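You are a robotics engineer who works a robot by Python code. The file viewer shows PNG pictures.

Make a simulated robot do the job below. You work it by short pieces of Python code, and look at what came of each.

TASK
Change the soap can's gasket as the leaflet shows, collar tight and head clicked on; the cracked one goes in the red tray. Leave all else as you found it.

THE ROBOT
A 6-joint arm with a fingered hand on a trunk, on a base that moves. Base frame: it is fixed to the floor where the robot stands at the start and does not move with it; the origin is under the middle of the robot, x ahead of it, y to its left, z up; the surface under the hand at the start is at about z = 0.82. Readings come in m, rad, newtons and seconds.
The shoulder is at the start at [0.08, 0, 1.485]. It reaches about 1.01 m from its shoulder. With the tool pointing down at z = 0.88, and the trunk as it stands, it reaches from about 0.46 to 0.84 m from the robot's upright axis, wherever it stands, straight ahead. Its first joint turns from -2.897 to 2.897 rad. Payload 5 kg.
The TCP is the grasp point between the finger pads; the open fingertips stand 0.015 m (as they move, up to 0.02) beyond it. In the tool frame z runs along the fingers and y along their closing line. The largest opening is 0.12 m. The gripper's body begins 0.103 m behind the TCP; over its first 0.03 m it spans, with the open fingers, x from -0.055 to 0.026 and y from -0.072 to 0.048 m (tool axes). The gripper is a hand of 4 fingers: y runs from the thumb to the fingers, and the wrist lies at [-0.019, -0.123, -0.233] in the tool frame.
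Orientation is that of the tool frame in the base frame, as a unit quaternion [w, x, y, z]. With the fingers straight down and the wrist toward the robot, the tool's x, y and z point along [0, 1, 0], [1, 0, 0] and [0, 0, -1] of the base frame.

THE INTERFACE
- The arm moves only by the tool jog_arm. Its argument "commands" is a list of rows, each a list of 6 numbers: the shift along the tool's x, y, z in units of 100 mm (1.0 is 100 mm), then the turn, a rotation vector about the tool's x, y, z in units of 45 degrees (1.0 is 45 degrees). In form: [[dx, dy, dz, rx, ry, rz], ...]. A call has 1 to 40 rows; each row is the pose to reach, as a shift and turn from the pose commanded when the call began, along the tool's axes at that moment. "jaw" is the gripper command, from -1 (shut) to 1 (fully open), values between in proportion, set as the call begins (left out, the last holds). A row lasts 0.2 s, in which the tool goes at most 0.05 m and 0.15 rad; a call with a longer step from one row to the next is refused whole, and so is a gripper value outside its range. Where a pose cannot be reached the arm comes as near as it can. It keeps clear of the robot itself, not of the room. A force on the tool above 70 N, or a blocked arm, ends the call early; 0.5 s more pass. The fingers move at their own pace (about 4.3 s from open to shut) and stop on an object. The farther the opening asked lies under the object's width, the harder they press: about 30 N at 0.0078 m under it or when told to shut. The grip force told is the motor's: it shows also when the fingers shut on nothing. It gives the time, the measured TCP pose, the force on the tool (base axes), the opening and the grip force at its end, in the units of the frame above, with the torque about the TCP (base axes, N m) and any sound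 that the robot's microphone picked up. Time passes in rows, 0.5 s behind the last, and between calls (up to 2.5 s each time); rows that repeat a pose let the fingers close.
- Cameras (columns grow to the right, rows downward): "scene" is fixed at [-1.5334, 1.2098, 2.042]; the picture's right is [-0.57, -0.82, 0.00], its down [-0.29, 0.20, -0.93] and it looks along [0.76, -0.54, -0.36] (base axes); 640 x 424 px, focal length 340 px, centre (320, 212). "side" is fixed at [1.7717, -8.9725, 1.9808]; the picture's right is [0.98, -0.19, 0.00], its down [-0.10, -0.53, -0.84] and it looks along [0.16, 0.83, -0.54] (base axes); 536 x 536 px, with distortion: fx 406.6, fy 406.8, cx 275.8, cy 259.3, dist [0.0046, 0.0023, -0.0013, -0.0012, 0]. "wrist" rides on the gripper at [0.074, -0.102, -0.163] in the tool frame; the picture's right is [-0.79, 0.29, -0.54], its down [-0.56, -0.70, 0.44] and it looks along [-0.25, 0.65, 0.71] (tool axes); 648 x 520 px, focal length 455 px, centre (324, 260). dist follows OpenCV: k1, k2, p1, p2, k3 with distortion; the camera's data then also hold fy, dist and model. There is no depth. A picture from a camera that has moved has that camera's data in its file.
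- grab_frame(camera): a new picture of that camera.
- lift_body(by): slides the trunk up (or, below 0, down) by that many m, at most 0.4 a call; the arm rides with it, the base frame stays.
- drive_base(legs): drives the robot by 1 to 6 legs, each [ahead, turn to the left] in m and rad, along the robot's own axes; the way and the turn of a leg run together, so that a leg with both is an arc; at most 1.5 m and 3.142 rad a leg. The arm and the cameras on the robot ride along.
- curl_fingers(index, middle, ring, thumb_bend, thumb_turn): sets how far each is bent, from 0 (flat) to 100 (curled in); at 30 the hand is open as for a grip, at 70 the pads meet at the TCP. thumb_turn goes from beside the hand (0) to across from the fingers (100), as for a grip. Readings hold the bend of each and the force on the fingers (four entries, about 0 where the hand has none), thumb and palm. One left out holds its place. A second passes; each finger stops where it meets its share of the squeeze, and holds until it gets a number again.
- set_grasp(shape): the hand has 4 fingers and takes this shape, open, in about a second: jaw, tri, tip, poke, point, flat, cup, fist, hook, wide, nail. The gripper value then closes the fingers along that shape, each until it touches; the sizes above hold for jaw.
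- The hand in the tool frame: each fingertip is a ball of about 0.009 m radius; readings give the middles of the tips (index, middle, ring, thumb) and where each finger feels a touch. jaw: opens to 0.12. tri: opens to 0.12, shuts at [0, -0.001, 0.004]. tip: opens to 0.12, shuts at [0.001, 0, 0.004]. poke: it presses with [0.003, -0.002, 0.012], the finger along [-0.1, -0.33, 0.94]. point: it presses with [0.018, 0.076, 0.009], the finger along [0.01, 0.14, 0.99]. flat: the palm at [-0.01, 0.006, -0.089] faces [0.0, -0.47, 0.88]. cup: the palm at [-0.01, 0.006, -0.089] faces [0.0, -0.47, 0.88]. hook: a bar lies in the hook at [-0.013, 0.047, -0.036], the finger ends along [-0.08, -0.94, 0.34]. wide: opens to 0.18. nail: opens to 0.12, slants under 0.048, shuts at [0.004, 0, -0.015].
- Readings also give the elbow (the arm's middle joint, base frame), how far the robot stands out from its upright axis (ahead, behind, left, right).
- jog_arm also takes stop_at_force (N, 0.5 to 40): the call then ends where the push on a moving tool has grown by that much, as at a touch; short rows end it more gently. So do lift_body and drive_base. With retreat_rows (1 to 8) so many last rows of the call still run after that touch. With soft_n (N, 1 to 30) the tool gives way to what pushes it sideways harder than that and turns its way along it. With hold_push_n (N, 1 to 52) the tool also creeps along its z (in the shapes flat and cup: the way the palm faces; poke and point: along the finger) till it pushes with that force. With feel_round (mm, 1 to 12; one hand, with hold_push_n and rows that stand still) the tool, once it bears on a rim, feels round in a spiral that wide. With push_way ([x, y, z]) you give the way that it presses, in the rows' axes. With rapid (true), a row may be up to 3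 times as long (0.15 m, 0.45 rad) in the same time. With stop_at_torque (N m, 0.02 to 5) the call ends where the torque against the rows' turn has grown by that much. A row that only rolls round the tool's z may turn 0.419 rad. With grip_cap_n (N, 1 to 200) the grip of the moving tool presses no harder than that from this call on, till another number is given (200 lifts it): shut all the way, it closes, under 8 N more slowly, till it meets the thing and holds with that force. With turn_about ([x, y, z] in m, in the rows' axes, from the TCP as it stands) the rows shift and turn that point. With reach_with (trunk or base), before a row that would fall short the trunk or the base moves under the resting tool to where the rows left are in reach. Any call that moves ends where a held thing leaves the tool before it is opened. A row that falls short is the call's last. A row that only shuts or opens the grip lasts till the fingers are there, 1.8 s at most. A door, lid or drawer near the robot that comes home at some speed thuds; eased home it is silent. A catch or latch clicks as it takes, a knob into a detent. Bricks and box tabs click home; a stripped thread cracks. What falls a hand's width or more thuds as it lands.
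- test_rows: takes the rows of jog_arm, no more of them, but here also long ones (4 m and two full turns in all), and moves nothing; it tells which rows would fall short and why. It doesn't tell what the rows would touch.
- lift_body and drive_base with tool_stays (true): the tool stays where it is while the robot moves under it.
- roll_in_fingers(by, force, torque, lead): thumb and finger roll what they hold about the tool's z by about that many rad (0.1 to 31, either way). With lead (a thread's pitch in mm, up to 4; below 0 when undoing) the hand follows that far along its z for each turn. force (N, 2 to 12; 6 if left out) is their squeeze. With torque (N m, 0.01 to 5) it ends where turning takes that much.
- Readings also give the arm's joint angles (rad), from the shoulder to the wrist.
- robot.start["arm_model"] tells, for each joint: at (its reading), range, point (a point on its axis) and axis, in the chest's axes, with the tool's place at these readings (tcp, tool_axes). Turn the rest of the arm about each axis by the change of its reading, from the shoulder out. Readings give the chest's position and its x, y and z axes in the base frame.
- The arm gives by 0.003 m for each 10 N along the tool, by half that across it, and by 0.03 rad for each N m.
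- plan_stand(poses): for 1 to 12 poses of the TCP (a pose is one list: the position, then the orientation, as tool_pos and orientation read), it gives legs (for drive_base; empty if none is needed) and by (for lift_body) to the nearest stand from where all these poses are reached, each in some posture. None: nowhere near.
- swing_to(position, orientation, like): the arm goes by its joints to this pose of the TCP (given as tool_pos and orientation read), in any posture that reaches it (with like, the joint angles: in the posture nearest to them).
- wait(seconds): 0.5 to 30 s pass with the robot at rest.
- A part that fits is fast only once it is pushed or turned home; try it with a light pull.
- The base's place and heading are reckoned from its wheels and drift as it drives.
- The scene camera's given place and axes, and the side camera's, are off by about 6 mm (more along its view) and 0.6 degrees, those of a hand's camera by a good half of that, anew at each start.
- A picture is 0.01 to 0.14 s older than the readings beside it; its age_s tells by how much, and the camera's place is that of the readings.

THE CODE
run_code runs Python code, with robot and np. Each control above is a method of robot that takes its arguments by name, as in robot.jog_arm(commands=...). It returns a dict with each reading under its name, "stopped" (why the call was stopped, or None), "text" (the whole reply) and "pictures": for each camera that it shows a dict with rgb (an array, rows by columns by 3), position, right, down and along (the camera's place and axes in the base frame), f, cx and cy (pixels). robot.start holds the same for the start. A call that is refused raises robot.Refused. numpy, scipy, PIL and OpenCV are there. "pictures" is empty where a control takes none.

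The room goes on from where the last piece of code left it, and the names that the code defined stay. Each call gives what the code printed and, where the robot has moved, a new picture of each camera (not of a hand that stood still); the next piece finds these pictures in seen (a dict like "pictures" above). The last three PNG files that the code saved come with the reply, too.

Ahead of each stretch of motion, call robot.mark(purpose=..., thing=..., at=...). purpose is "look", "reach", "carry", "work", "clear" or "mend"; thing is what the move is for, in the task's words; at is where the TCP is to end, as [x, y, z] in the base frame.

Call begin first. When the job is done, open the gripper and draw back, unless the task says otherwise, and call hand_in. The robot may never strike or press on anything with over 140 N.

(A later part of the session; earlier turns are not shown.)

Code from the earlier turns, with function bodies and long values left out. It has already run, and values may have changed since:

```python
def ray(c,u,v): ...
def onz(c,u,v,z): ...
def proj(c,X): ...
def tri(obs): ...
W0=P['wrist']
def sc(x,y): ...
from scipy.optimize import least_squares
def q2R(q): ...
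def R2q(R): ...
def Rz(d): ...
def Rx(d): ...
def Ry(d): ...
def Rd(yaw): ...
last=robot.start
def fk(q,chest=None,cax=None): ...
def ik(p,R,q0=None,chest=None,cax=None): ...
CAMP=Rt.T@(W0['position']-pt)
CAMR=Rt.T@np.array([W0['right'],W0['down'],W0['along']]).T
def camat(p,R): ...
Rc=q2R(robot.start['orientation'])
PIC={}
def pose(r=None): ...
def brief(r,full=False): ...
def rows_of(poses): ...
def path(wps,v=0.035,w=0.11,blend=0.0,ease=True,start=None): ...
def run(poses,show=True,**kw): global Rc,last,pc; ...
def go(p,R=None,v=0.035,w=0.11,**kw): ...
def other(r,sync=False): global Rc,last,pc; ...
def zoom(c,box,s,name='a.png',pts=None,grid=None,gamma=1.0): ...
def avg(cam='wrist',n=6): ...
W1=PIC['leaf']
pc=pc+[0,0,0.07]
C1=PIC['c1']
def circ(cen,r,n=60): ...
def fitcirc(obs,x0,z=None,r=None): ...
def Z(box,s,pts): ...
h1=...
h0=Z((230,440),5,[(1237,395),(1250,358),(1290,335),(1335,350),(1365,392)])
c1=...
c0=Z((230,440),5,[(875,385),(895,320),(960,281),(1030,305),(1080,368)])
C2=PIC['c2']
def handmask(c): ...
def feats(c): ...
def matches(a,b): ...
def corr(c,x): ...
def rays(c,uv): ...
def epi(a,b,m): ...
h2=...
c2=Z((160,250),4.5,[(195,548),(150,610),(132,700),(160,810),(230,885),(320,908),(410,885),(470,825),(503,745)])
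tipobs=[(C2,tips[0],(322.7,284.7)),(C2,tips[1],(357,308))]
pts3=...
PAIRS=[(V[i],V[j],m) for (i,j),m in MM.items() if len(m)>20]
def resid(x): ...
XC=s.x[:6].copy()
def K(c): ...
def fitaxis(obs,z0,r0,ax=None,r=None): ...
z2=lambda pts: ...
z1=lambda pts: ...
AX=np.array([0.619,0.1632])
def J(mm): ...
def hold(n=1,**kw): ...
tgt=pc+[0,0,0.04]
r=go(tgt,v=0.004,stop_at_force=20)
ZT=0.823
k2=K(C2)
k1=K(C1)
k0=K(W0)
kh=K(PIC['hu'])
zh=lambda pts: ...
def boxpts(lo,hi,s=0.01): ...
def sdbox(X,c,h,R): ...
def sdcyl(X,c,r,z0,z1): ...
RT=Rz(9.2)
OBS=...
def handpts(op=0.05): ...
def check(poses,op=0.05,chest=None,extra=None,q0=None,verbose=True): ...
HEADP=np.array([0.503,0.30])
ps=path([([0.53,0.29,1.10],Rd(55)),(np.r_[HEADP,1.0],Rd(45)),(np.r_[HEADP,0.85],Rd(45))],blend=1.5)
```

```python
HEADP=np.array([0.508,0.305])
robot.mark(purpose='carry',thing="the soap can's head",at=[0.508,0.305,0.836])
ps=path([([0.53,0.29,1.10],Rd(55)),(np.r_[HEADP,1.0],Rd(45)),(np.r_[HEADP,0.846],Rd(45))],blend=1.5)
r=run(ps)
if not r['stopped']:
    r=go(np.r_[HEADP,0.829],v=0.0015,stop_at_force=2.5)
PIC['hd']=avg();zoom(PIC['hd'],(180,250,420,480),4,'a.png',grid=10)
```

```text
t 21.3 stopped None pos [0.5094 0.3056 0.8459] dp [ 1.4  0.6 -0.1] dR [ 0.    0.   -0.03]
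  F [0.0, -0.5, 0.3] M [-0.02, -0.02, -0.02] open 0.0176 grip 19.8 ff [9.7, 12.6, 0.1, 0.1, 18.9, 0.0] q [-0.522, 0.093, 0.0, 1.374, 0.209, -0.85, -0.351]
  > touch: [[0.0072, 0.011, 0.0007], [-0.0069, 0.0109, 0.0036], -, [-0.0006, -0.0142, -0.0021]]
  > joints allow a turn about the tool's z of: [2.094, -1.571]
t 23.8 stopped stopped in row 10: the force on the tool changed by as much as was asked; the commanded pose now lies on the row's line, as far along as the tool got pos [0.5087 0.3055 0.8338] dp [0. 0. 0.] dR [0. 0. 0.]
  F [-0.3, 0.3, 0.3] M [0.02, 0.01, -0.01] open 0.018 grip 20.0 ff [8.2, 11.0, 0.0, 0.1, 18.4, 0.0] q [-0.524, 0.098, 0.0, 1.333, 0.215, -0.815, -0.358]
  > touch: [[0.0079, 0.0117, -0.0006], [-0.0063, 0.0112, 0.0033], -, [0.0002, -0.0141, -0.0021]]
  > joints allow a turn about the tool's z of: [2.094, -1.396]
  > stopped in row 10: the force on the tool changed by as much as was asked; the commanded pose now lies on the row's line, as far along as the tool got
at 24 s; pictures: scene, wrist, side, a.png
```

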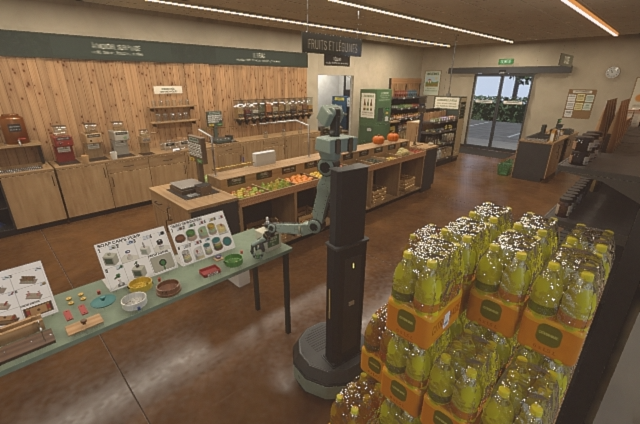

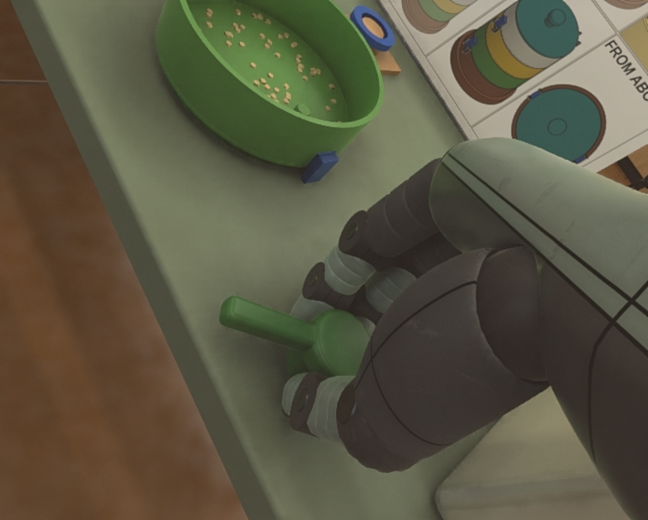

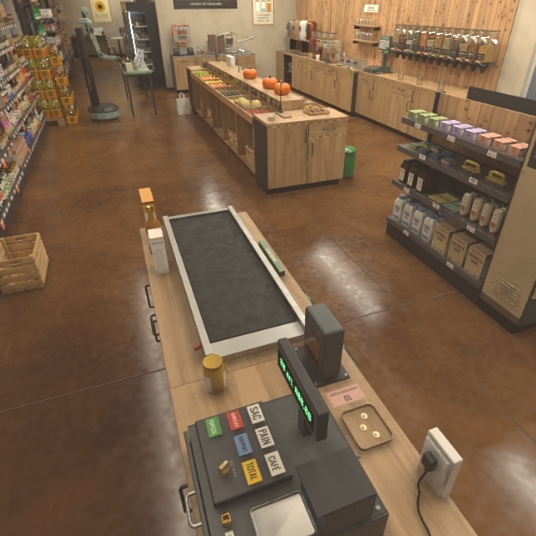

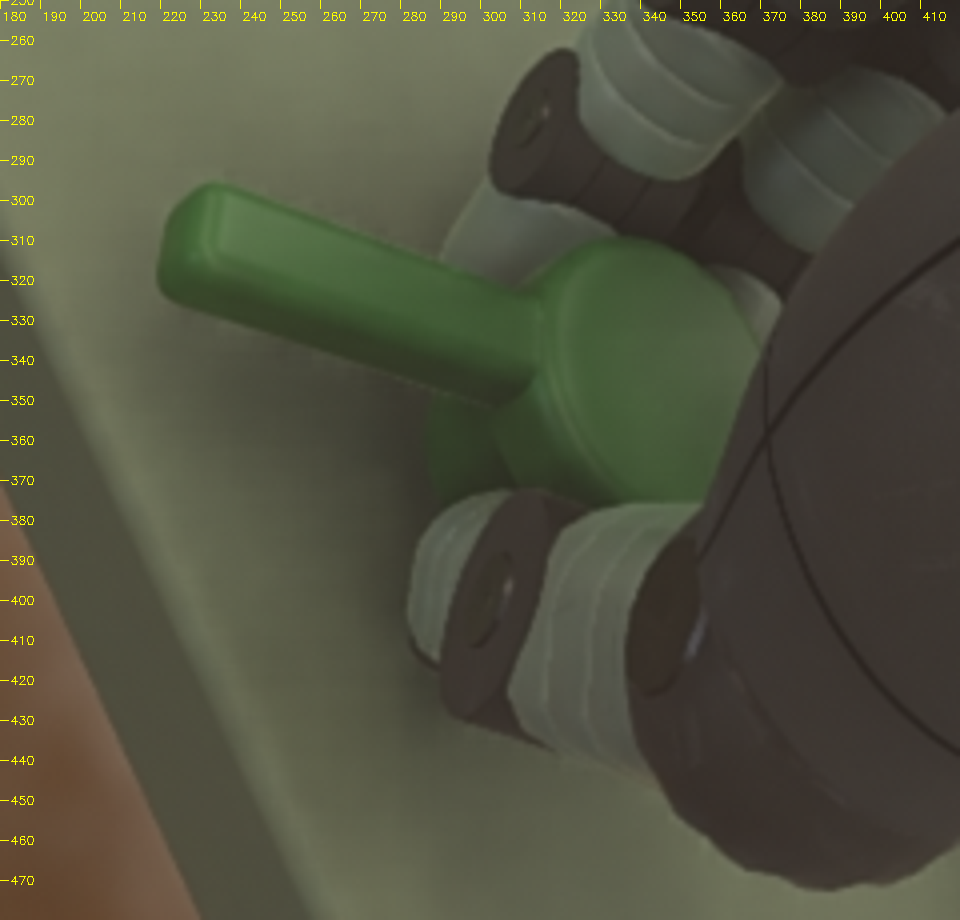

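```python
ZT=0.8207
HD=dict(meas=pose());pc=np.r_[HEADP,0.8338];Rc=Rd(45)
robot.mark(purpose='clear',thing="the soap can's head",at=[0.508,0.305,0.92])
r=hold(1,jaw=J(46))
r=go(np.r_[HEADP,0.92],v=0.025)
PIC['h_on_table']=avg();zoom(PIC['h_on_table'],(150,310,330,460),5,'a.png',grid=10)
ps=path([(np.r_[HEADP,1.04],Rd(35)),([0.56,0.24,1.115],Rd(-20)),(np.r_[AX,1.11],Rd(-55)),(np.r_[AX,1.045],Rd(-75))],blend=1.5,w=0.13)
q=check(ps,0.08);print(robot.test_rows(commands=rows_of(ps))['text'])
for z in (1.012,1.02):
    q=check([(np.r_[AX,z],Rd(y)) for y in range(-85,141,5)],0.06,q0=ik(np.r_[AX,z],Rd(-80))[0])
```

```text
t 25.5 stopped None pos [0.5083 0.3053 0.8343] dp [0.3 0.3 0.5] dR [-0.11  0.04 -0.18]
  F [-0.8, -0.4, 1.9] M [-0.06, 0.05, 0.01] open 0.048 grip 7.9 ff [0.0, 0.0, 0.0, 0.1, 1.8, 0.0] q [-0.524, 0.098, 0.0, 1.335, 0.215, -0.817, -0.358]
  > mean force: [-0.03, 0.03, 0.51]
  > touch: [-, -, -, [0.0053, -0.0388, 0.0158]]
  > joints allow a turn about the tool's z of: [2.094, -1.396]
t 26.9 stopped None pos [0.5069 0.3049 0.9217] dp [-1.1 -0.1  1.7] dR [-0.04 -0.11 -0.18]
  F [-0.3, -0.9, 1.0] M [-0.01, -0.03, -0.02] open 0.0446 grip 0.0 ff [0.0, 0.0, 0.1, 0.0, 0.1, 0.0] q [-0.524, 0.068, 0.0, 1.628, 0.176, -1.073, -0.295]
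  > joints allow a turn about the tool's z of: [2.793, -2.269]
n 20 ik err 0.0 qmin [-0.63  0.07  0.    1.38 -0.7  -1.96 -0.26] qmax [-0.52  0.49  0.    1.98  0.16 -1.11  1.58] maxstep 0.14
   {('hand', 'can'): (0.029, 0), ('hand', 'neck'): (0.027, 19)}
every row is in reach
fingertips at the last pose, as now bent (base frame): [[0.638, 0.136, 1.041], [0.617, 0.13, 1.041], [0.585, 0.163, 1.111], [0.611, 0.196, 1.043]]
n 46 ik err 0.0 qmin [-0.52  0.17  0.    0.76 -0.67 -1.96 -2.2 ] qmax [-0.07  0.78  0.    1.76  0.66 -1.29  1.81] maxstep 0.11
   {('hand', 'can'): (0.021, 0), ('hand', 'neck'): (0.008, 43)}
n 46 ik err 0.0 qmin [-0.52  0.18  0.    0.79 -0.67 -1.98 -2.18] qmax [-0.07  0.78  0.    1.78  0.66 -1.31  1.79] maxstep 0.11
   {('hand', 'can'): (0.029, 0), ('hand', 'neck'): (0.008, 43)}
at 27 s; pictures: scene, wrist, side, a.png
```

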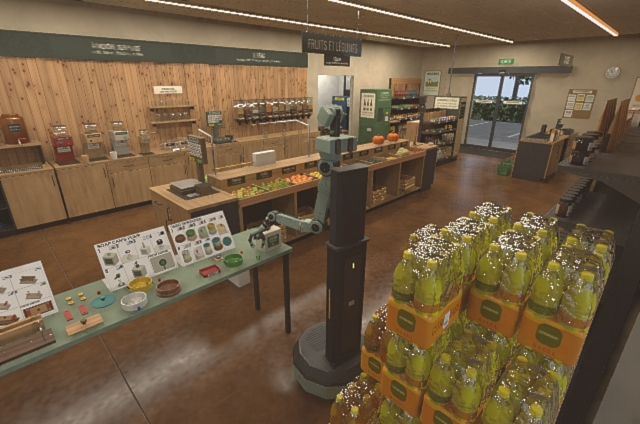

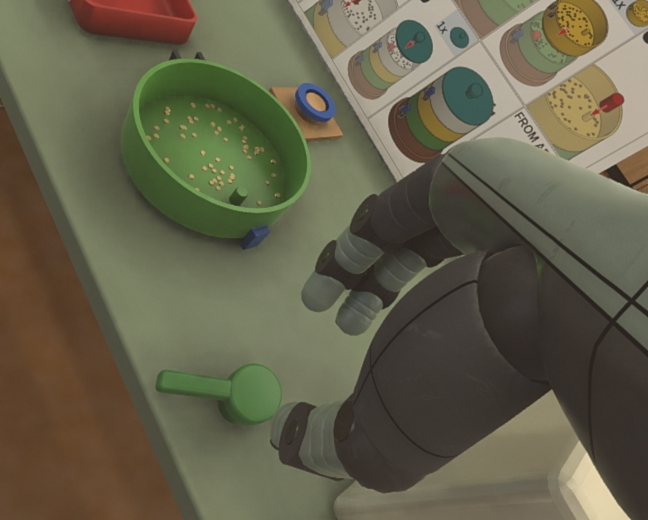

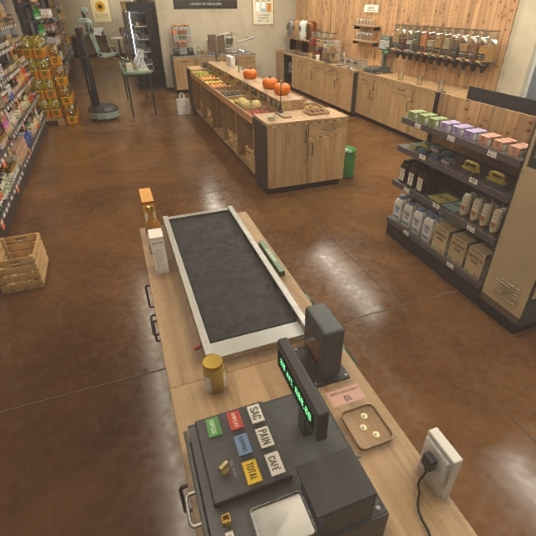

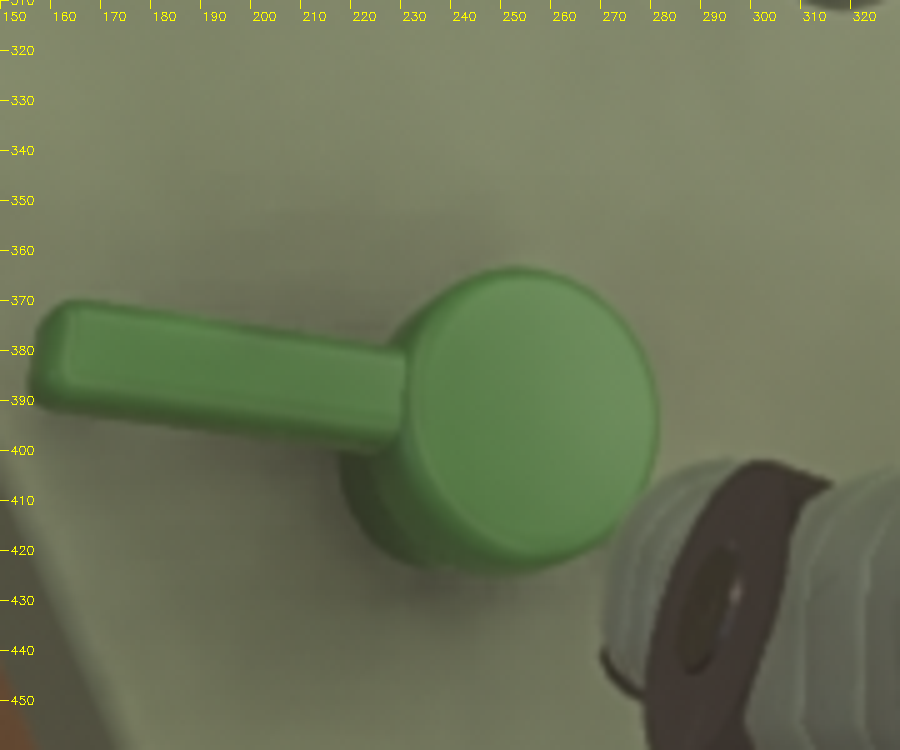

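```python
robot.mark(purpose='reach',thing="the collar",at=[0.619,0.163,1.013])
r=run(ps,jaw=J(74));PIC['k0']=avg()
k=K(PIC['k0'])
zoom(k,(200,290,400,460),5,'a.png',grid=10,pts=np.r_[proj(k,circ(np.r_[AX,1.023],0.0266)),proj(k,circ(np.r_[AX,1.0415],0.0113,30)),proj(k,circ(np.r_[AX,1.061],0.008,20)),proj(k,circ(np.r_[AX,1.075],0.0055,20))])
```

```text
t 31.3 stopped None pos [0.6189 0.1647 1.0456] dp [-0.1  1.5  0.6] dR [-0.13  0.1   0.06]
  F [-0.9, 0.5, 0.0] M [-0.02, -0.01, -0.02] open 0.0714 grip 0.0 ff [0.1, 0.1, 0.1, 0.1, 0.0, 0.0] q [-0.518, 0.494, 0.0, 1.379, -0.684, -1.967, 1.581]
  > joints allow a turn about the tool's z of: [0.0, -3.491]
at 31 s; pictures: scene, wrist, side, a.png
```

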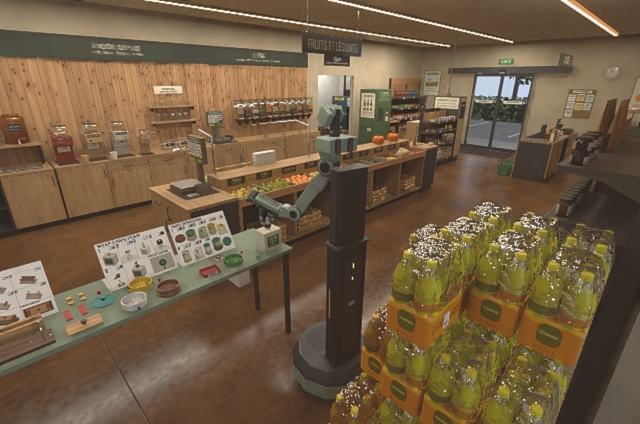

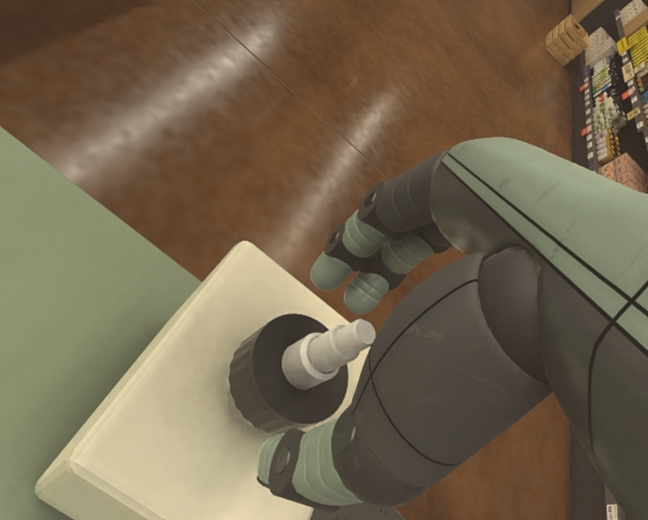

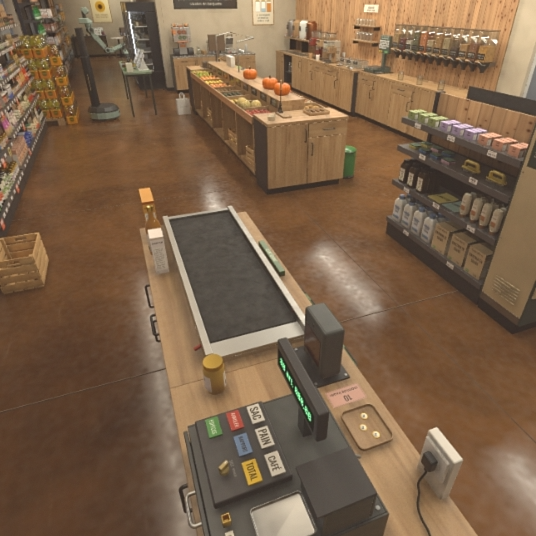

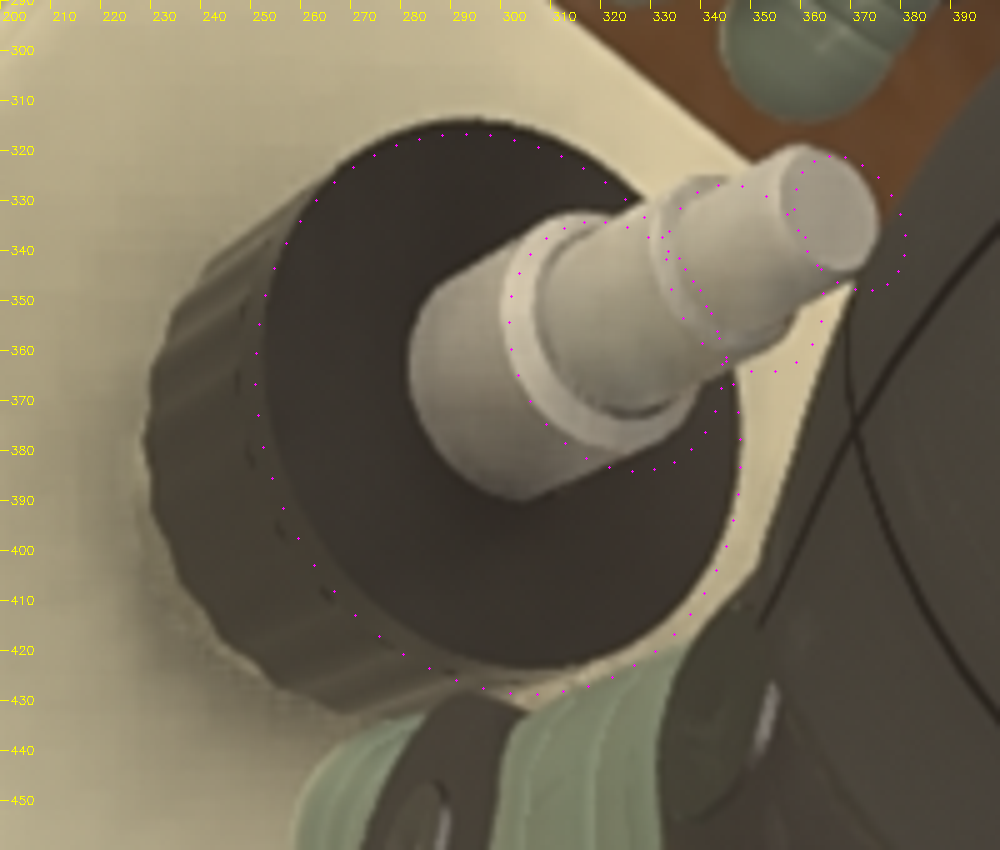

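```python
from scipy.ndimage import map_coordinates, gaussian_filter
def snap(c,pts,rng=1.5):
    if 'sm' not in c: c['sm']=gaussian_filter(np.asarray(c['rgb'],float),(0.6,0.6,0))
    I=c['sm'];out=[]
    def samp(P): return np.stack([map_coordinates(I[...,k],[P[:,1]-0.5,P[:,0]-0.5],order=1,mode='nearest') for k in range(3)],-1)
    for u,v in pts:
        p=np.array([u,v],float);G=p+np.array([[a,b] for a in(-1,0,1) for b in (-1,0,1)])
        gx=(samp(G+[.7,0])-samp(G-[.7,0])).ravel();gy=(samp(G+[0,.7])-samp(G-[0,.7])).ravel()
        n=np.linalg.eigh([[gx@gx,gx@gy],[gx@gy,gy@gy]])[1][:,1]
        t=np.linspace(-rng,rng,31);L=p+t[:,None]*n
        g=np.linalg.norm(samp(L+0.6*n)-samp(L-0.6*n),axis=1);w=np.maximum(g-0.8*g.max(),0)
        out.append(tuple(p+n*(w@t)/w.sum()))
    return out
K0=PIC['k0'];HU=PIC['hu'];HGp=PIC['hg']
zk=lambda pts:Z((200,290),5,pts)
CIR={'head':[(C1,snap(C1,h1[:6])),(C2,snap(C2,h2[:5])),(W0,snap(W0,h0[3:]))],
 'collar':[(C1,snap(C1,c1[:8])),(W0,snap(W0,c0[2:])),(C2,snap(C2,c2[5:])),(K0,snap(K0,zk([(370,155),(420,127),(480,119),(550,133),(610,168),(742,420),(730,520),(690,600),(630,650),(560,669)]))),
   (HU,snap(HU,Z((160,250),4,[(220,455),(270,432),(320,428),(370,442),(415,473),(485,640),(470,705),(430,765),(370,802)]))),(HGp,snap(HGp,Z((180,250),4,[(235,385),(280,355),(450,738)])))],
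 'stem':[(K0,snap(K0,zk([(800,144),(835,152),(865,180),(879,220),(872,255),(845,270)]))),(HU,snap(HU,Z((160,250),4,[(480,477),(505,484),(520,500)])))]}
names=list(CIR)
MM2=[(C2,PIC['h_on_table']),(C1,PIC['h_on_table']),(W0,PIC['h_on_table']),(PIC['hd'],PIC['h_on_table']),(PIC['hd'],C1)]
PAIRS=[PAIRS[i] for i in (0,3,4)]+[(a,b,matches(a,b)) for a,b in MM2];print([len(m) for a,b,m in PAIRS])
def resid(x,det=False):
    out=[x[:3]/0.0035,x[3:6]/np.radians(0.35)]
    for a,b,m in PAIRS:
        e=epi(corr(a,x),corr(b,x),m);e=np.sign(e)*np.sqrt(np.log1p((e/0.7)**2));out.append(e*np.sqrt(min(len(m),30)/len(m)))
    for c,X,uv in tipobs: out.append((proj(corr(c,x),X)-uv)/1.5)
    for o in pts3: out.append(np.ravel(tri([(corr(c,x),u,v) for c,u,v in o])[1])/0.7)
    for i,n in enumerate(names):
      for c,pts in CIR[n]:
        e=np.array([np.linalg.norm(onz(corr(c,x),u,v,x[8+2*i])[:2]-x[6:8])-x[9+2*i] for u,v in pts]);out.append(e/0.0003)
        if det: print(n,(e*1000).round(2))
    return np.concatenate(out)
s=least_squares(resid,np.r_[XC,AX,1.087,0.016,1.023,0.026,1.075,0.005],x_scale=1e-3)
print(s.x[:3]*1000,np.degrees(s.x[3:6]),s.x[6:],s.cost,np.sqrt(np.diag(np.linalg.inv(s.jac.T@s.jac)))*1000);resid(s.x,True)
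for a,b,m in PAIRS: print(np.median(np.abs(epi(K(a),K(b),m))),np.median(np.abs(epi(corr(a,s.x),corr(b,s.x),m))))
for c,X,uv in tipobs: print(proj(corr(c,s.x),X)-uv)
```

```text
[1455, 514, 215, 60, 954, 1055, 620, 277]
[-2.0862 -1.3636  1.9537] [-0.2249  0.2403  0.03  ] [0.6197 0.1626 1.0872 0.0162 1.0243 0.0264 1.0734 0.0054] 205.06761473298818 [0.4567 0.3764 0.6669 0.7051 0.6613 0.5851 0.075  0.0883 0.8246 0.195  0.7852 0.0812 0.8042 0.1609]
head [-0.08 -0.32 -0.08  0.04  0.13  0.32]
head [ 0.37  0.07 -0.18 -0.38 -0.36]
head [-0.08  0.55]
collar [-0.23 -0.38 -0.32 -0.21 -0.02  0.26  0.66  0.12]
collar [-0.31 -0.16  0.21]
collar [-0.1  -0.32 -0.83 -0.26]
collar [-0.36 -0.13  0.02  0.09  0.09  0.18  0.11  0.03 -0.05  0.05]
collar [0.14 0.25 0.24 0.3  0.21 0.02 0.11 0.12 0.25]
collar [-0.12 -0.91  1.26]
stem [ 0.47 -0.33 -0.44 -0.66 -0.83 -0.59]
stem [0.56 0.58 1.25]
0.4314998889747418 0.4742874931058079
0.5879129806621607 0.5928288416028753
0.5344359750964457 0.8935259134999891
1.272262682421533 1.577393100985788
1.2063803901265655 0.7385906132571286
0.7063858115479257 1.0500157577500069
0.995212558502907 0.8493186551615498
1.8746310666606298 1.3188416577767892
[ 0.0895 -0.5469]
[-0.6643 -1.0743]
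at 31 s; pictures: none, as the robot has not moved
```

```python
XC=s.x[:6].copy();AX=np.array([0.6196,0.1626])
r=go(np.r_[AX+[0,-0.0005],1.0135],Rd(-80),v=0.01)
if abs(r['ft_force'][2])<3:
    r=hold(1,jaw=-1,grip_cap_n=25);print(r['fingertips']);PIC['k1']=avg();KG=dict(cmd=(pc.copy(),Rc.copy()),meas=pose())
    robot.mark(purpose='work',thing="the collar",at=[0.6196,0.1626,1.015])
    r=go(pc+[0,0,0.0002],Rd(-58),w=0.06,stop_at_torque=1.2);print(r['fingertips']);PIC['k2']=avg()
    CAN=np.array([np.r_[AX,0.976]+RT@[a*0.056,b*0.076,0] for a in(-1,1) for b in (-1,1)])
    def canline(): return np.vstack([np.linspace(CAN[i],CAN[j],25) for i,j in((0,1),(1,3),(3,2),(2,0))])
    for n,f in(('k1','a.png'),('k2','b.png')):
        k=K(PIC[n]);zoom(k,(60,190,460,520),2.7,f,pts=proj(k,canline()))
```

```text
t 32.7 stopped None pos [0.6191 0.1633 1.0131] dp [-0.5  1.2 -0.4] dR [-0.01  0.11 -0.13]
  F [0.3, -0.6, -0.2] M [-0.04, -0.01, 0.02] open 0.0714 grip 0.0 ff [0.0, 0.0, 0.1, 0.0, 0.0, 0.0] q [-0.511, 0.508, 0.0, 1.262, -0.651, -1.934, 1.721]
  > joints allow a turn about the tool's z of: [0.175, -4.363]
t 35.0 stopped None pos [0.6195 0.1636 1.0133] dp [-0.1  1.5 -0.2] dR [ 0.    0.   -0.13]
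  F [1.7, 0.0, 0.4] M [0.02, -0.03, -0.04] open 0.0444 grip 25.0 ff [10.2, 10.9, 0.0, 0.1, 22.1, 0.1] q [-0.511, 0.508, 0.0, 1.264, -0.651, -1.934, 1.721]
  > mean force: [0.46, -0.14, 0.05]
  > touch: [[0.0087, 0.0248, 0.0051], [-0.0111, 0.0247, 0.004], -, [-0.0014, -0.0276, 0.0032]]
  > joints allow a turn about the tool's z of: [0.175, -4.363]
[[0.0118, 0.0306, 0.0053], [-0.012, 0.0318, 0.0038], [-0.0325, -0.007, -0.0754], [-0.0015, -0.0324, 0.002]]
t 36.9 stopped None pos [0.6193 0.1625 1.0149] dp [-0.3  0.4  1.2] dR [ 0.05  0.25 -0.2 ]
  F [-0.2, 2.1, -1.2] M [0.0, -0.01, -0.05] open 0.0439 grip 24.8 ff [10.0, 10.5, 0.1, 0.1, 23.1, 0.1] q [-0.51, 0.384, 0.0, 1.47, -0.656, -1.77, 1.361]
  > touch: [[0.009, 0.0246, 0.0051], [-0.0113, 0.0256, 0.0039], -, [-0.0002, -0.0269, 0.0031]]
  > joints allow a turn about the tool's z of: [0.524, -4.014]
[[0.0118, 0.0306, 0.0053], [-0.0123, 0.0311, 0.0047], [-0.0325, -0.0062, -0.0782], [0.0013, -0.0339, 0.0033]]
at 37 s; pictures: scene, wrist, side, a.png, b.png
```

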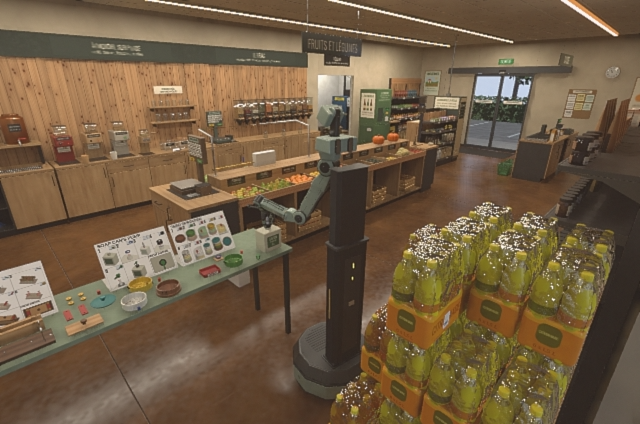

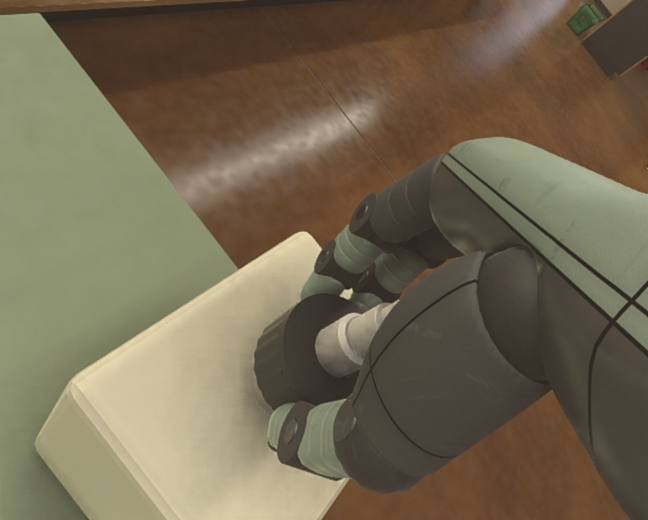

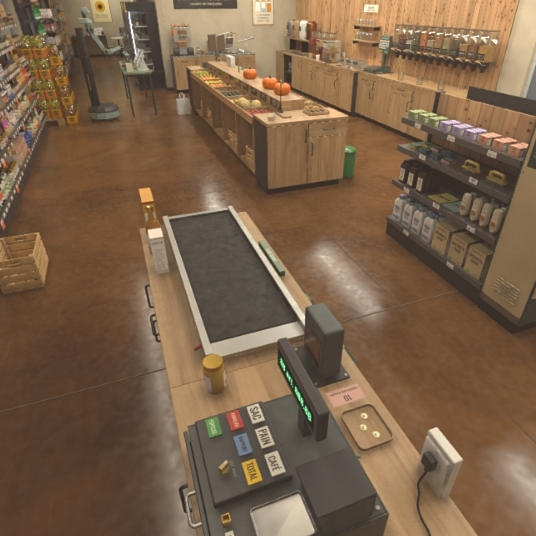

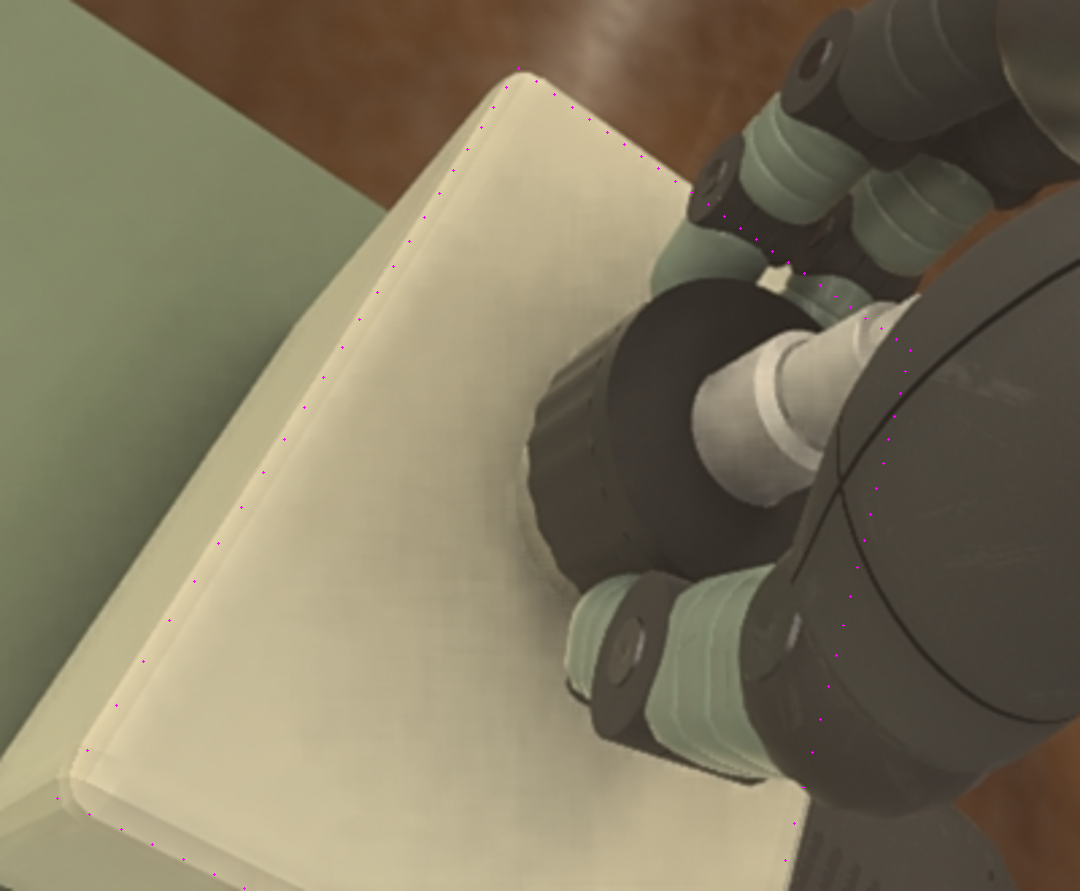

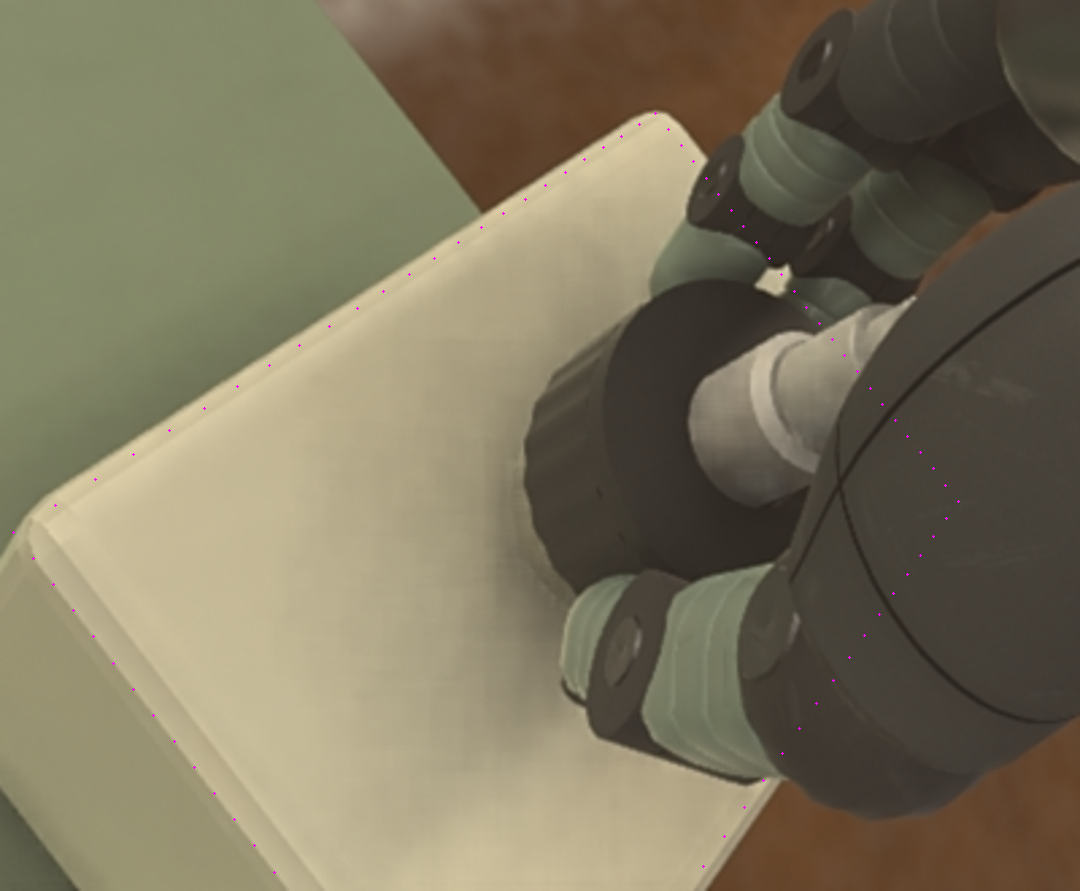

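```python
def yaw_of(R): return float(np.degrees(np.arctan2(R[1,1],R[0,1])))
def twist(y1,dz=0,step=9,p1=None,y0=None):
    y0=yaw_of(Rc) if y0 is None else y0
    n=int(np.ceil(abs(y1-y0)/step+1));sp=np.ones(n);sp[0]=sp[-1]=0.5;t=np.cumsum(sp)/sp.sum()
    p1=pc+[0,0,dz] if p1 is None else np.array(p1)
    return [(pc+(p1-pc)*s,Rd(y0+(y1-y0)*s)) for s in t]
ps=twist(140,0.0035,step=8.4)
r=run(ps,stop_at_torque=0.8);print(r['fingertips']);PIC['k3']=avg()
k=K(PIC['k3']);zoom(k,(60,190,460,520),2.7,'a.png',pts=np.r_[proj(k,canline()),proj(k,circ(np.r_[AX,1.0243],0.0264))])
```

```text
t 42.4 stopped None pos [0.6192 0.1621 1.0177] dp [-0.4  0.   0.5] dR [ 0.41 -0.06  0.05]
  F [-4.3, -2.0, -5.8] M [0.02, 0.01, -0.04] open 0.0423 grip 25.2 ff [12.9, 12.7, 0.0, 0.0, 23.5, 0.1] q [-0.148, 0.777, 0.0, 0.787, 0.517, -1.974, -2.192]
  > touch: [[0.0104, 0.0251, 0.0051], [-0.0092, 0.025, 0.0051], -, [-0.0001, -0.027, 0.0031]]
  > joints allow a turn about the tool's z of: [4.014, -0.873]
[[0.0118, 0.0306, 0.0053], [-0.0114, 0.0304, 0.0042], [-0.0335, -0.0041, -0.0777], [0.0011, -0.0327, 0.0034]]
at 42 s; pictures: scene, wrist, side, a.png
```

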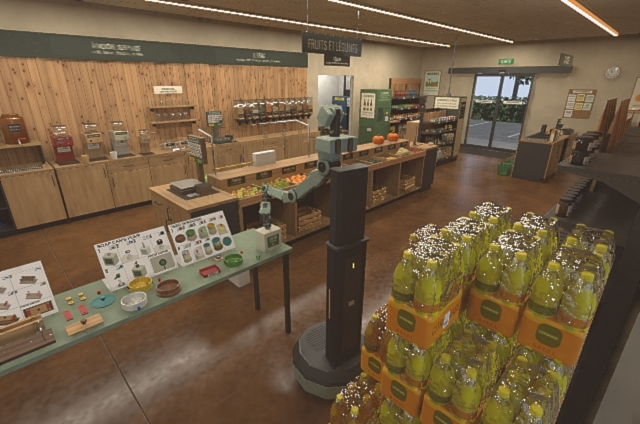

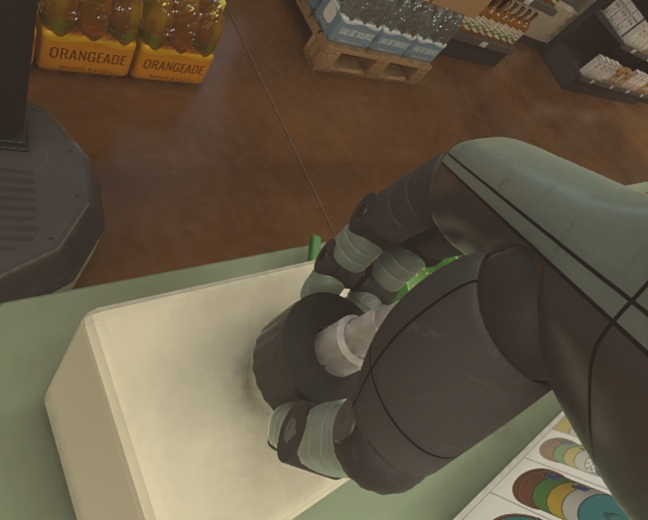

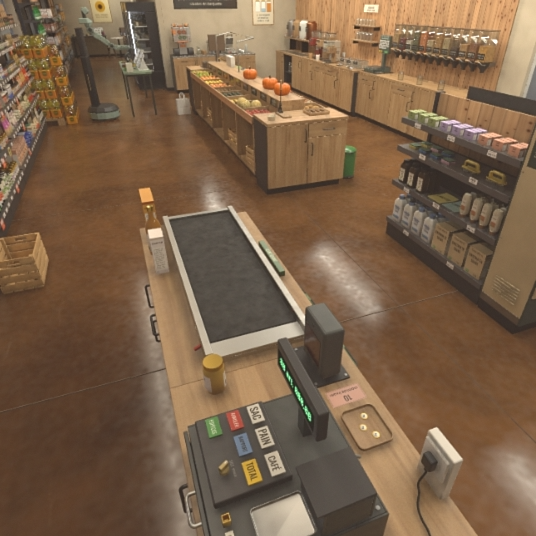

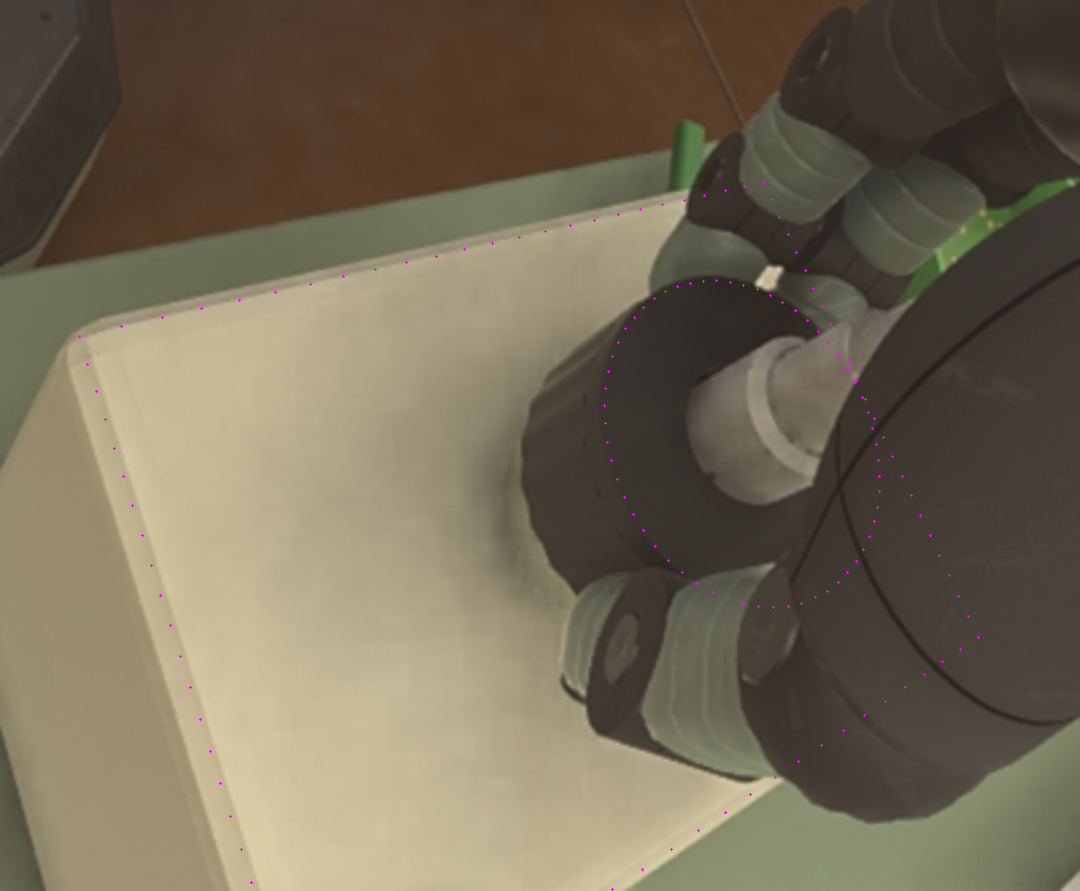

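```python
AX=np.array([0.6192,0.1625])
r=hold(1,jaw=J(62),show=False)
r=run(twist(-80,p1=np.r_[AX+[0,-0.0003],1.0153],step=16),jaw=J(66))
r=hold(1,jaw=-1,grip_cap_n=18);print(r['fingertips']);PIC['k4']=avg()
r=run(twist(140,0.0037,step=8.4),stop_at_torque=0.8);print(r['fingertips']);PIC['k5']=avg()
k=K(PIC['k5']);zoom(k,(60,190,460,520),2.7,'a.png',pts=np.r_[proj(k,canline()),proj(k,circ(np.r_[AX,1.0243],0.0264))])
```

```text
t 49.0 stopped None pos [0.6187 0.1632 1.0175] dp [-0.5  1.   2.2] dR [-0.12  0.1  -0.02]
  F [0.4, 0.2, -0.9] M [0.01, 0.0, -0.03] open 0.0646 grip 0.1 ff [0.1, 0.0, 0.1, 0.1, 0.0, 0.1] q [-0.513, 0.506, 0.0, 1.271, -0.656, -1.939, 1.716]
  > joints allow a turn about the tool's z of: [0.175, -4.712]
t 50.7 stopped None pos [0.6187 0.1631 1.0174] dp [-0.5  0.9  2.1] dR [-0.12  0.1   0.1 ]
  F [-1.5, 0.1, -0.2] M [-0.04, 0.02, 0.01] open 0.0466 grip 18.2 ff [7.9, 8.1, 0.1, 0.0, 16.5, 0.1] q [-0.513, 0.506, 0.0, 1.272, -0.654, -1.939, 1.716]
  > mean force: [0.04, -0.27, -0.16]
  > touch: [[0.0089, 0.0259, 0.0055], [-0.009, 0.0258, 0.0042], -, [0.0011, -0.0261, 0.0035]]
  > joints allow a turn about the tool's z of: [0.175, -4.712]
[[0.0115, 0.0332, 0.0051], [-0.0109, 0.0318, 0.0039], [-0.0332, -0.0076, -0.0722], [-0.0006, -0.033, 0.0025]]
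t 56.6 stopped None pos [0.6201 0.1634 1.0202] dp [0.9 1.2 1.2] dR [ 0.05 -0.1  -0.05]
  F [-1.3, -1.8, -0.9] M [0.06, 0.01, -0.01] open 0.0452 grip 17.8 ff [8.2, 7.5, 0.0, 0.1, 15.6, 0.0] q [-0.15, 0.777, 0.0, 0.794, 0.517, -1.979, -2.185]
  > touch: [[0.0089, 0.0248, 0.0056], [-0.0093, 0.0253, 0.0048], -, [0.0011, -0.0269, 0.0035]]
  > joints allow a turn about the tool's z of: [4.014, -0.873]
[[0.0122, 0.0308, 0.0056], [-0.0112, 0.0322, 0.0047], [-0.0333, -0.0057, -0.0767], [0.0005, -0.0337, 0.0032]]
at 57 s; pictures: scene, wrist, side, a.png
```

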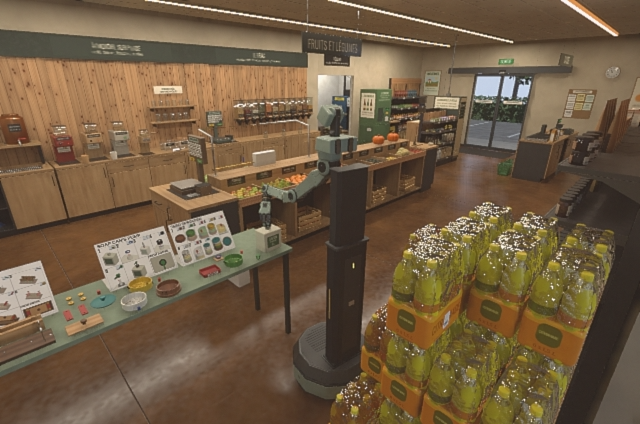

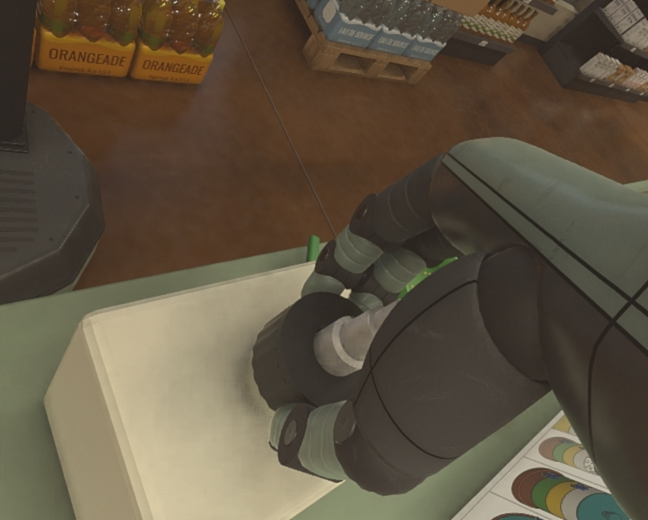

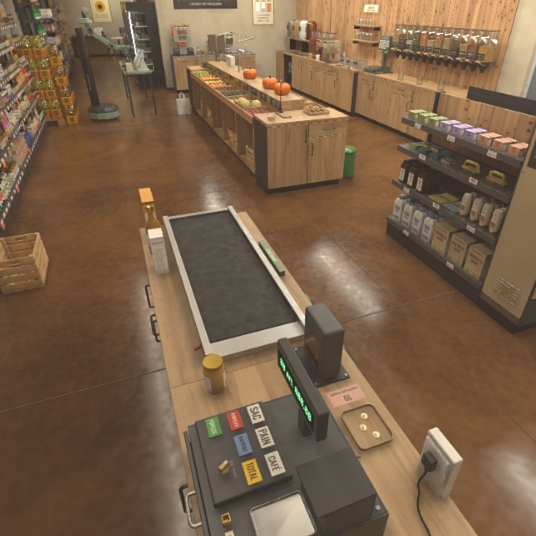

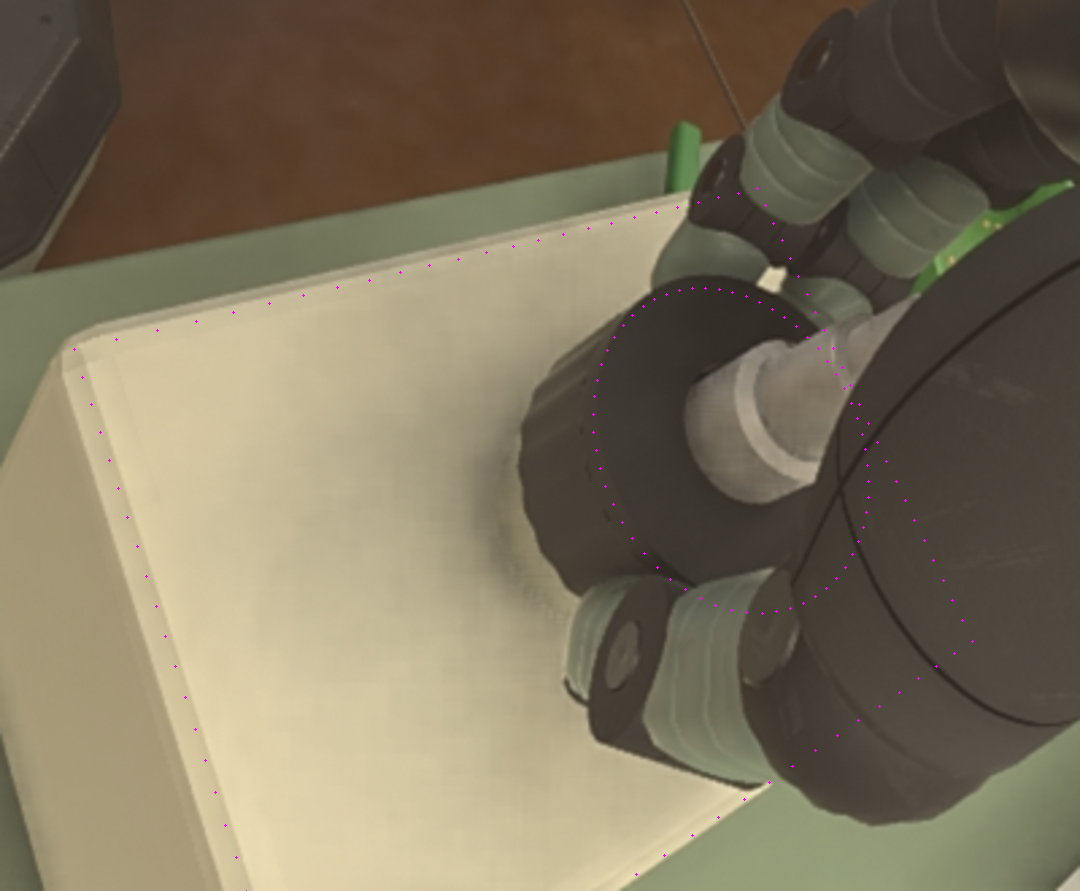

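```python
keep=(pc.copy(),Rc.copy())
r=go(pc+[0,0,0.009],v=0.0015,stop_at_force=5);PIC['k6']=avg()
k=K(PIC['k6']);zoom(k,(200,260,420,460),4.5,'a.png')
```

```text
t 57.9 stopped stopped in row 4: the force on the tool changed by as much as was asked; the commanded pose now lies on the row's line, as far along as the tool got pos [0.6201 0.1633 1.0202] dp [0. 0. 0.] dR [0. 0. 0.]
  F [-1.2, -0.6, -1.4] M [0.02, 0.06, -0.04] open 0.0452 grip 18.3 ff [8.4, 7.7, 0.1, 0.0, 15.3, 0.0] q [-0.15, 0.775, 0.0, 0.796, 0.517, -1.977, -2.182]
  > touch: [[0.0085, 0.026, 0.0054], [-0.0086, 0.0251, 0.0057], -, [0.0009, -0.027, 0.0028]]
  > joints allow a turn about the tool's z of: [4.014, -0.873]
  > stopped in row 4: the force on the tool changed by as much as was asked; the commanded pose now lies on the row's line, as far along as the tool got
at 58 s; pictures: scene, wrist, side, a.png
```

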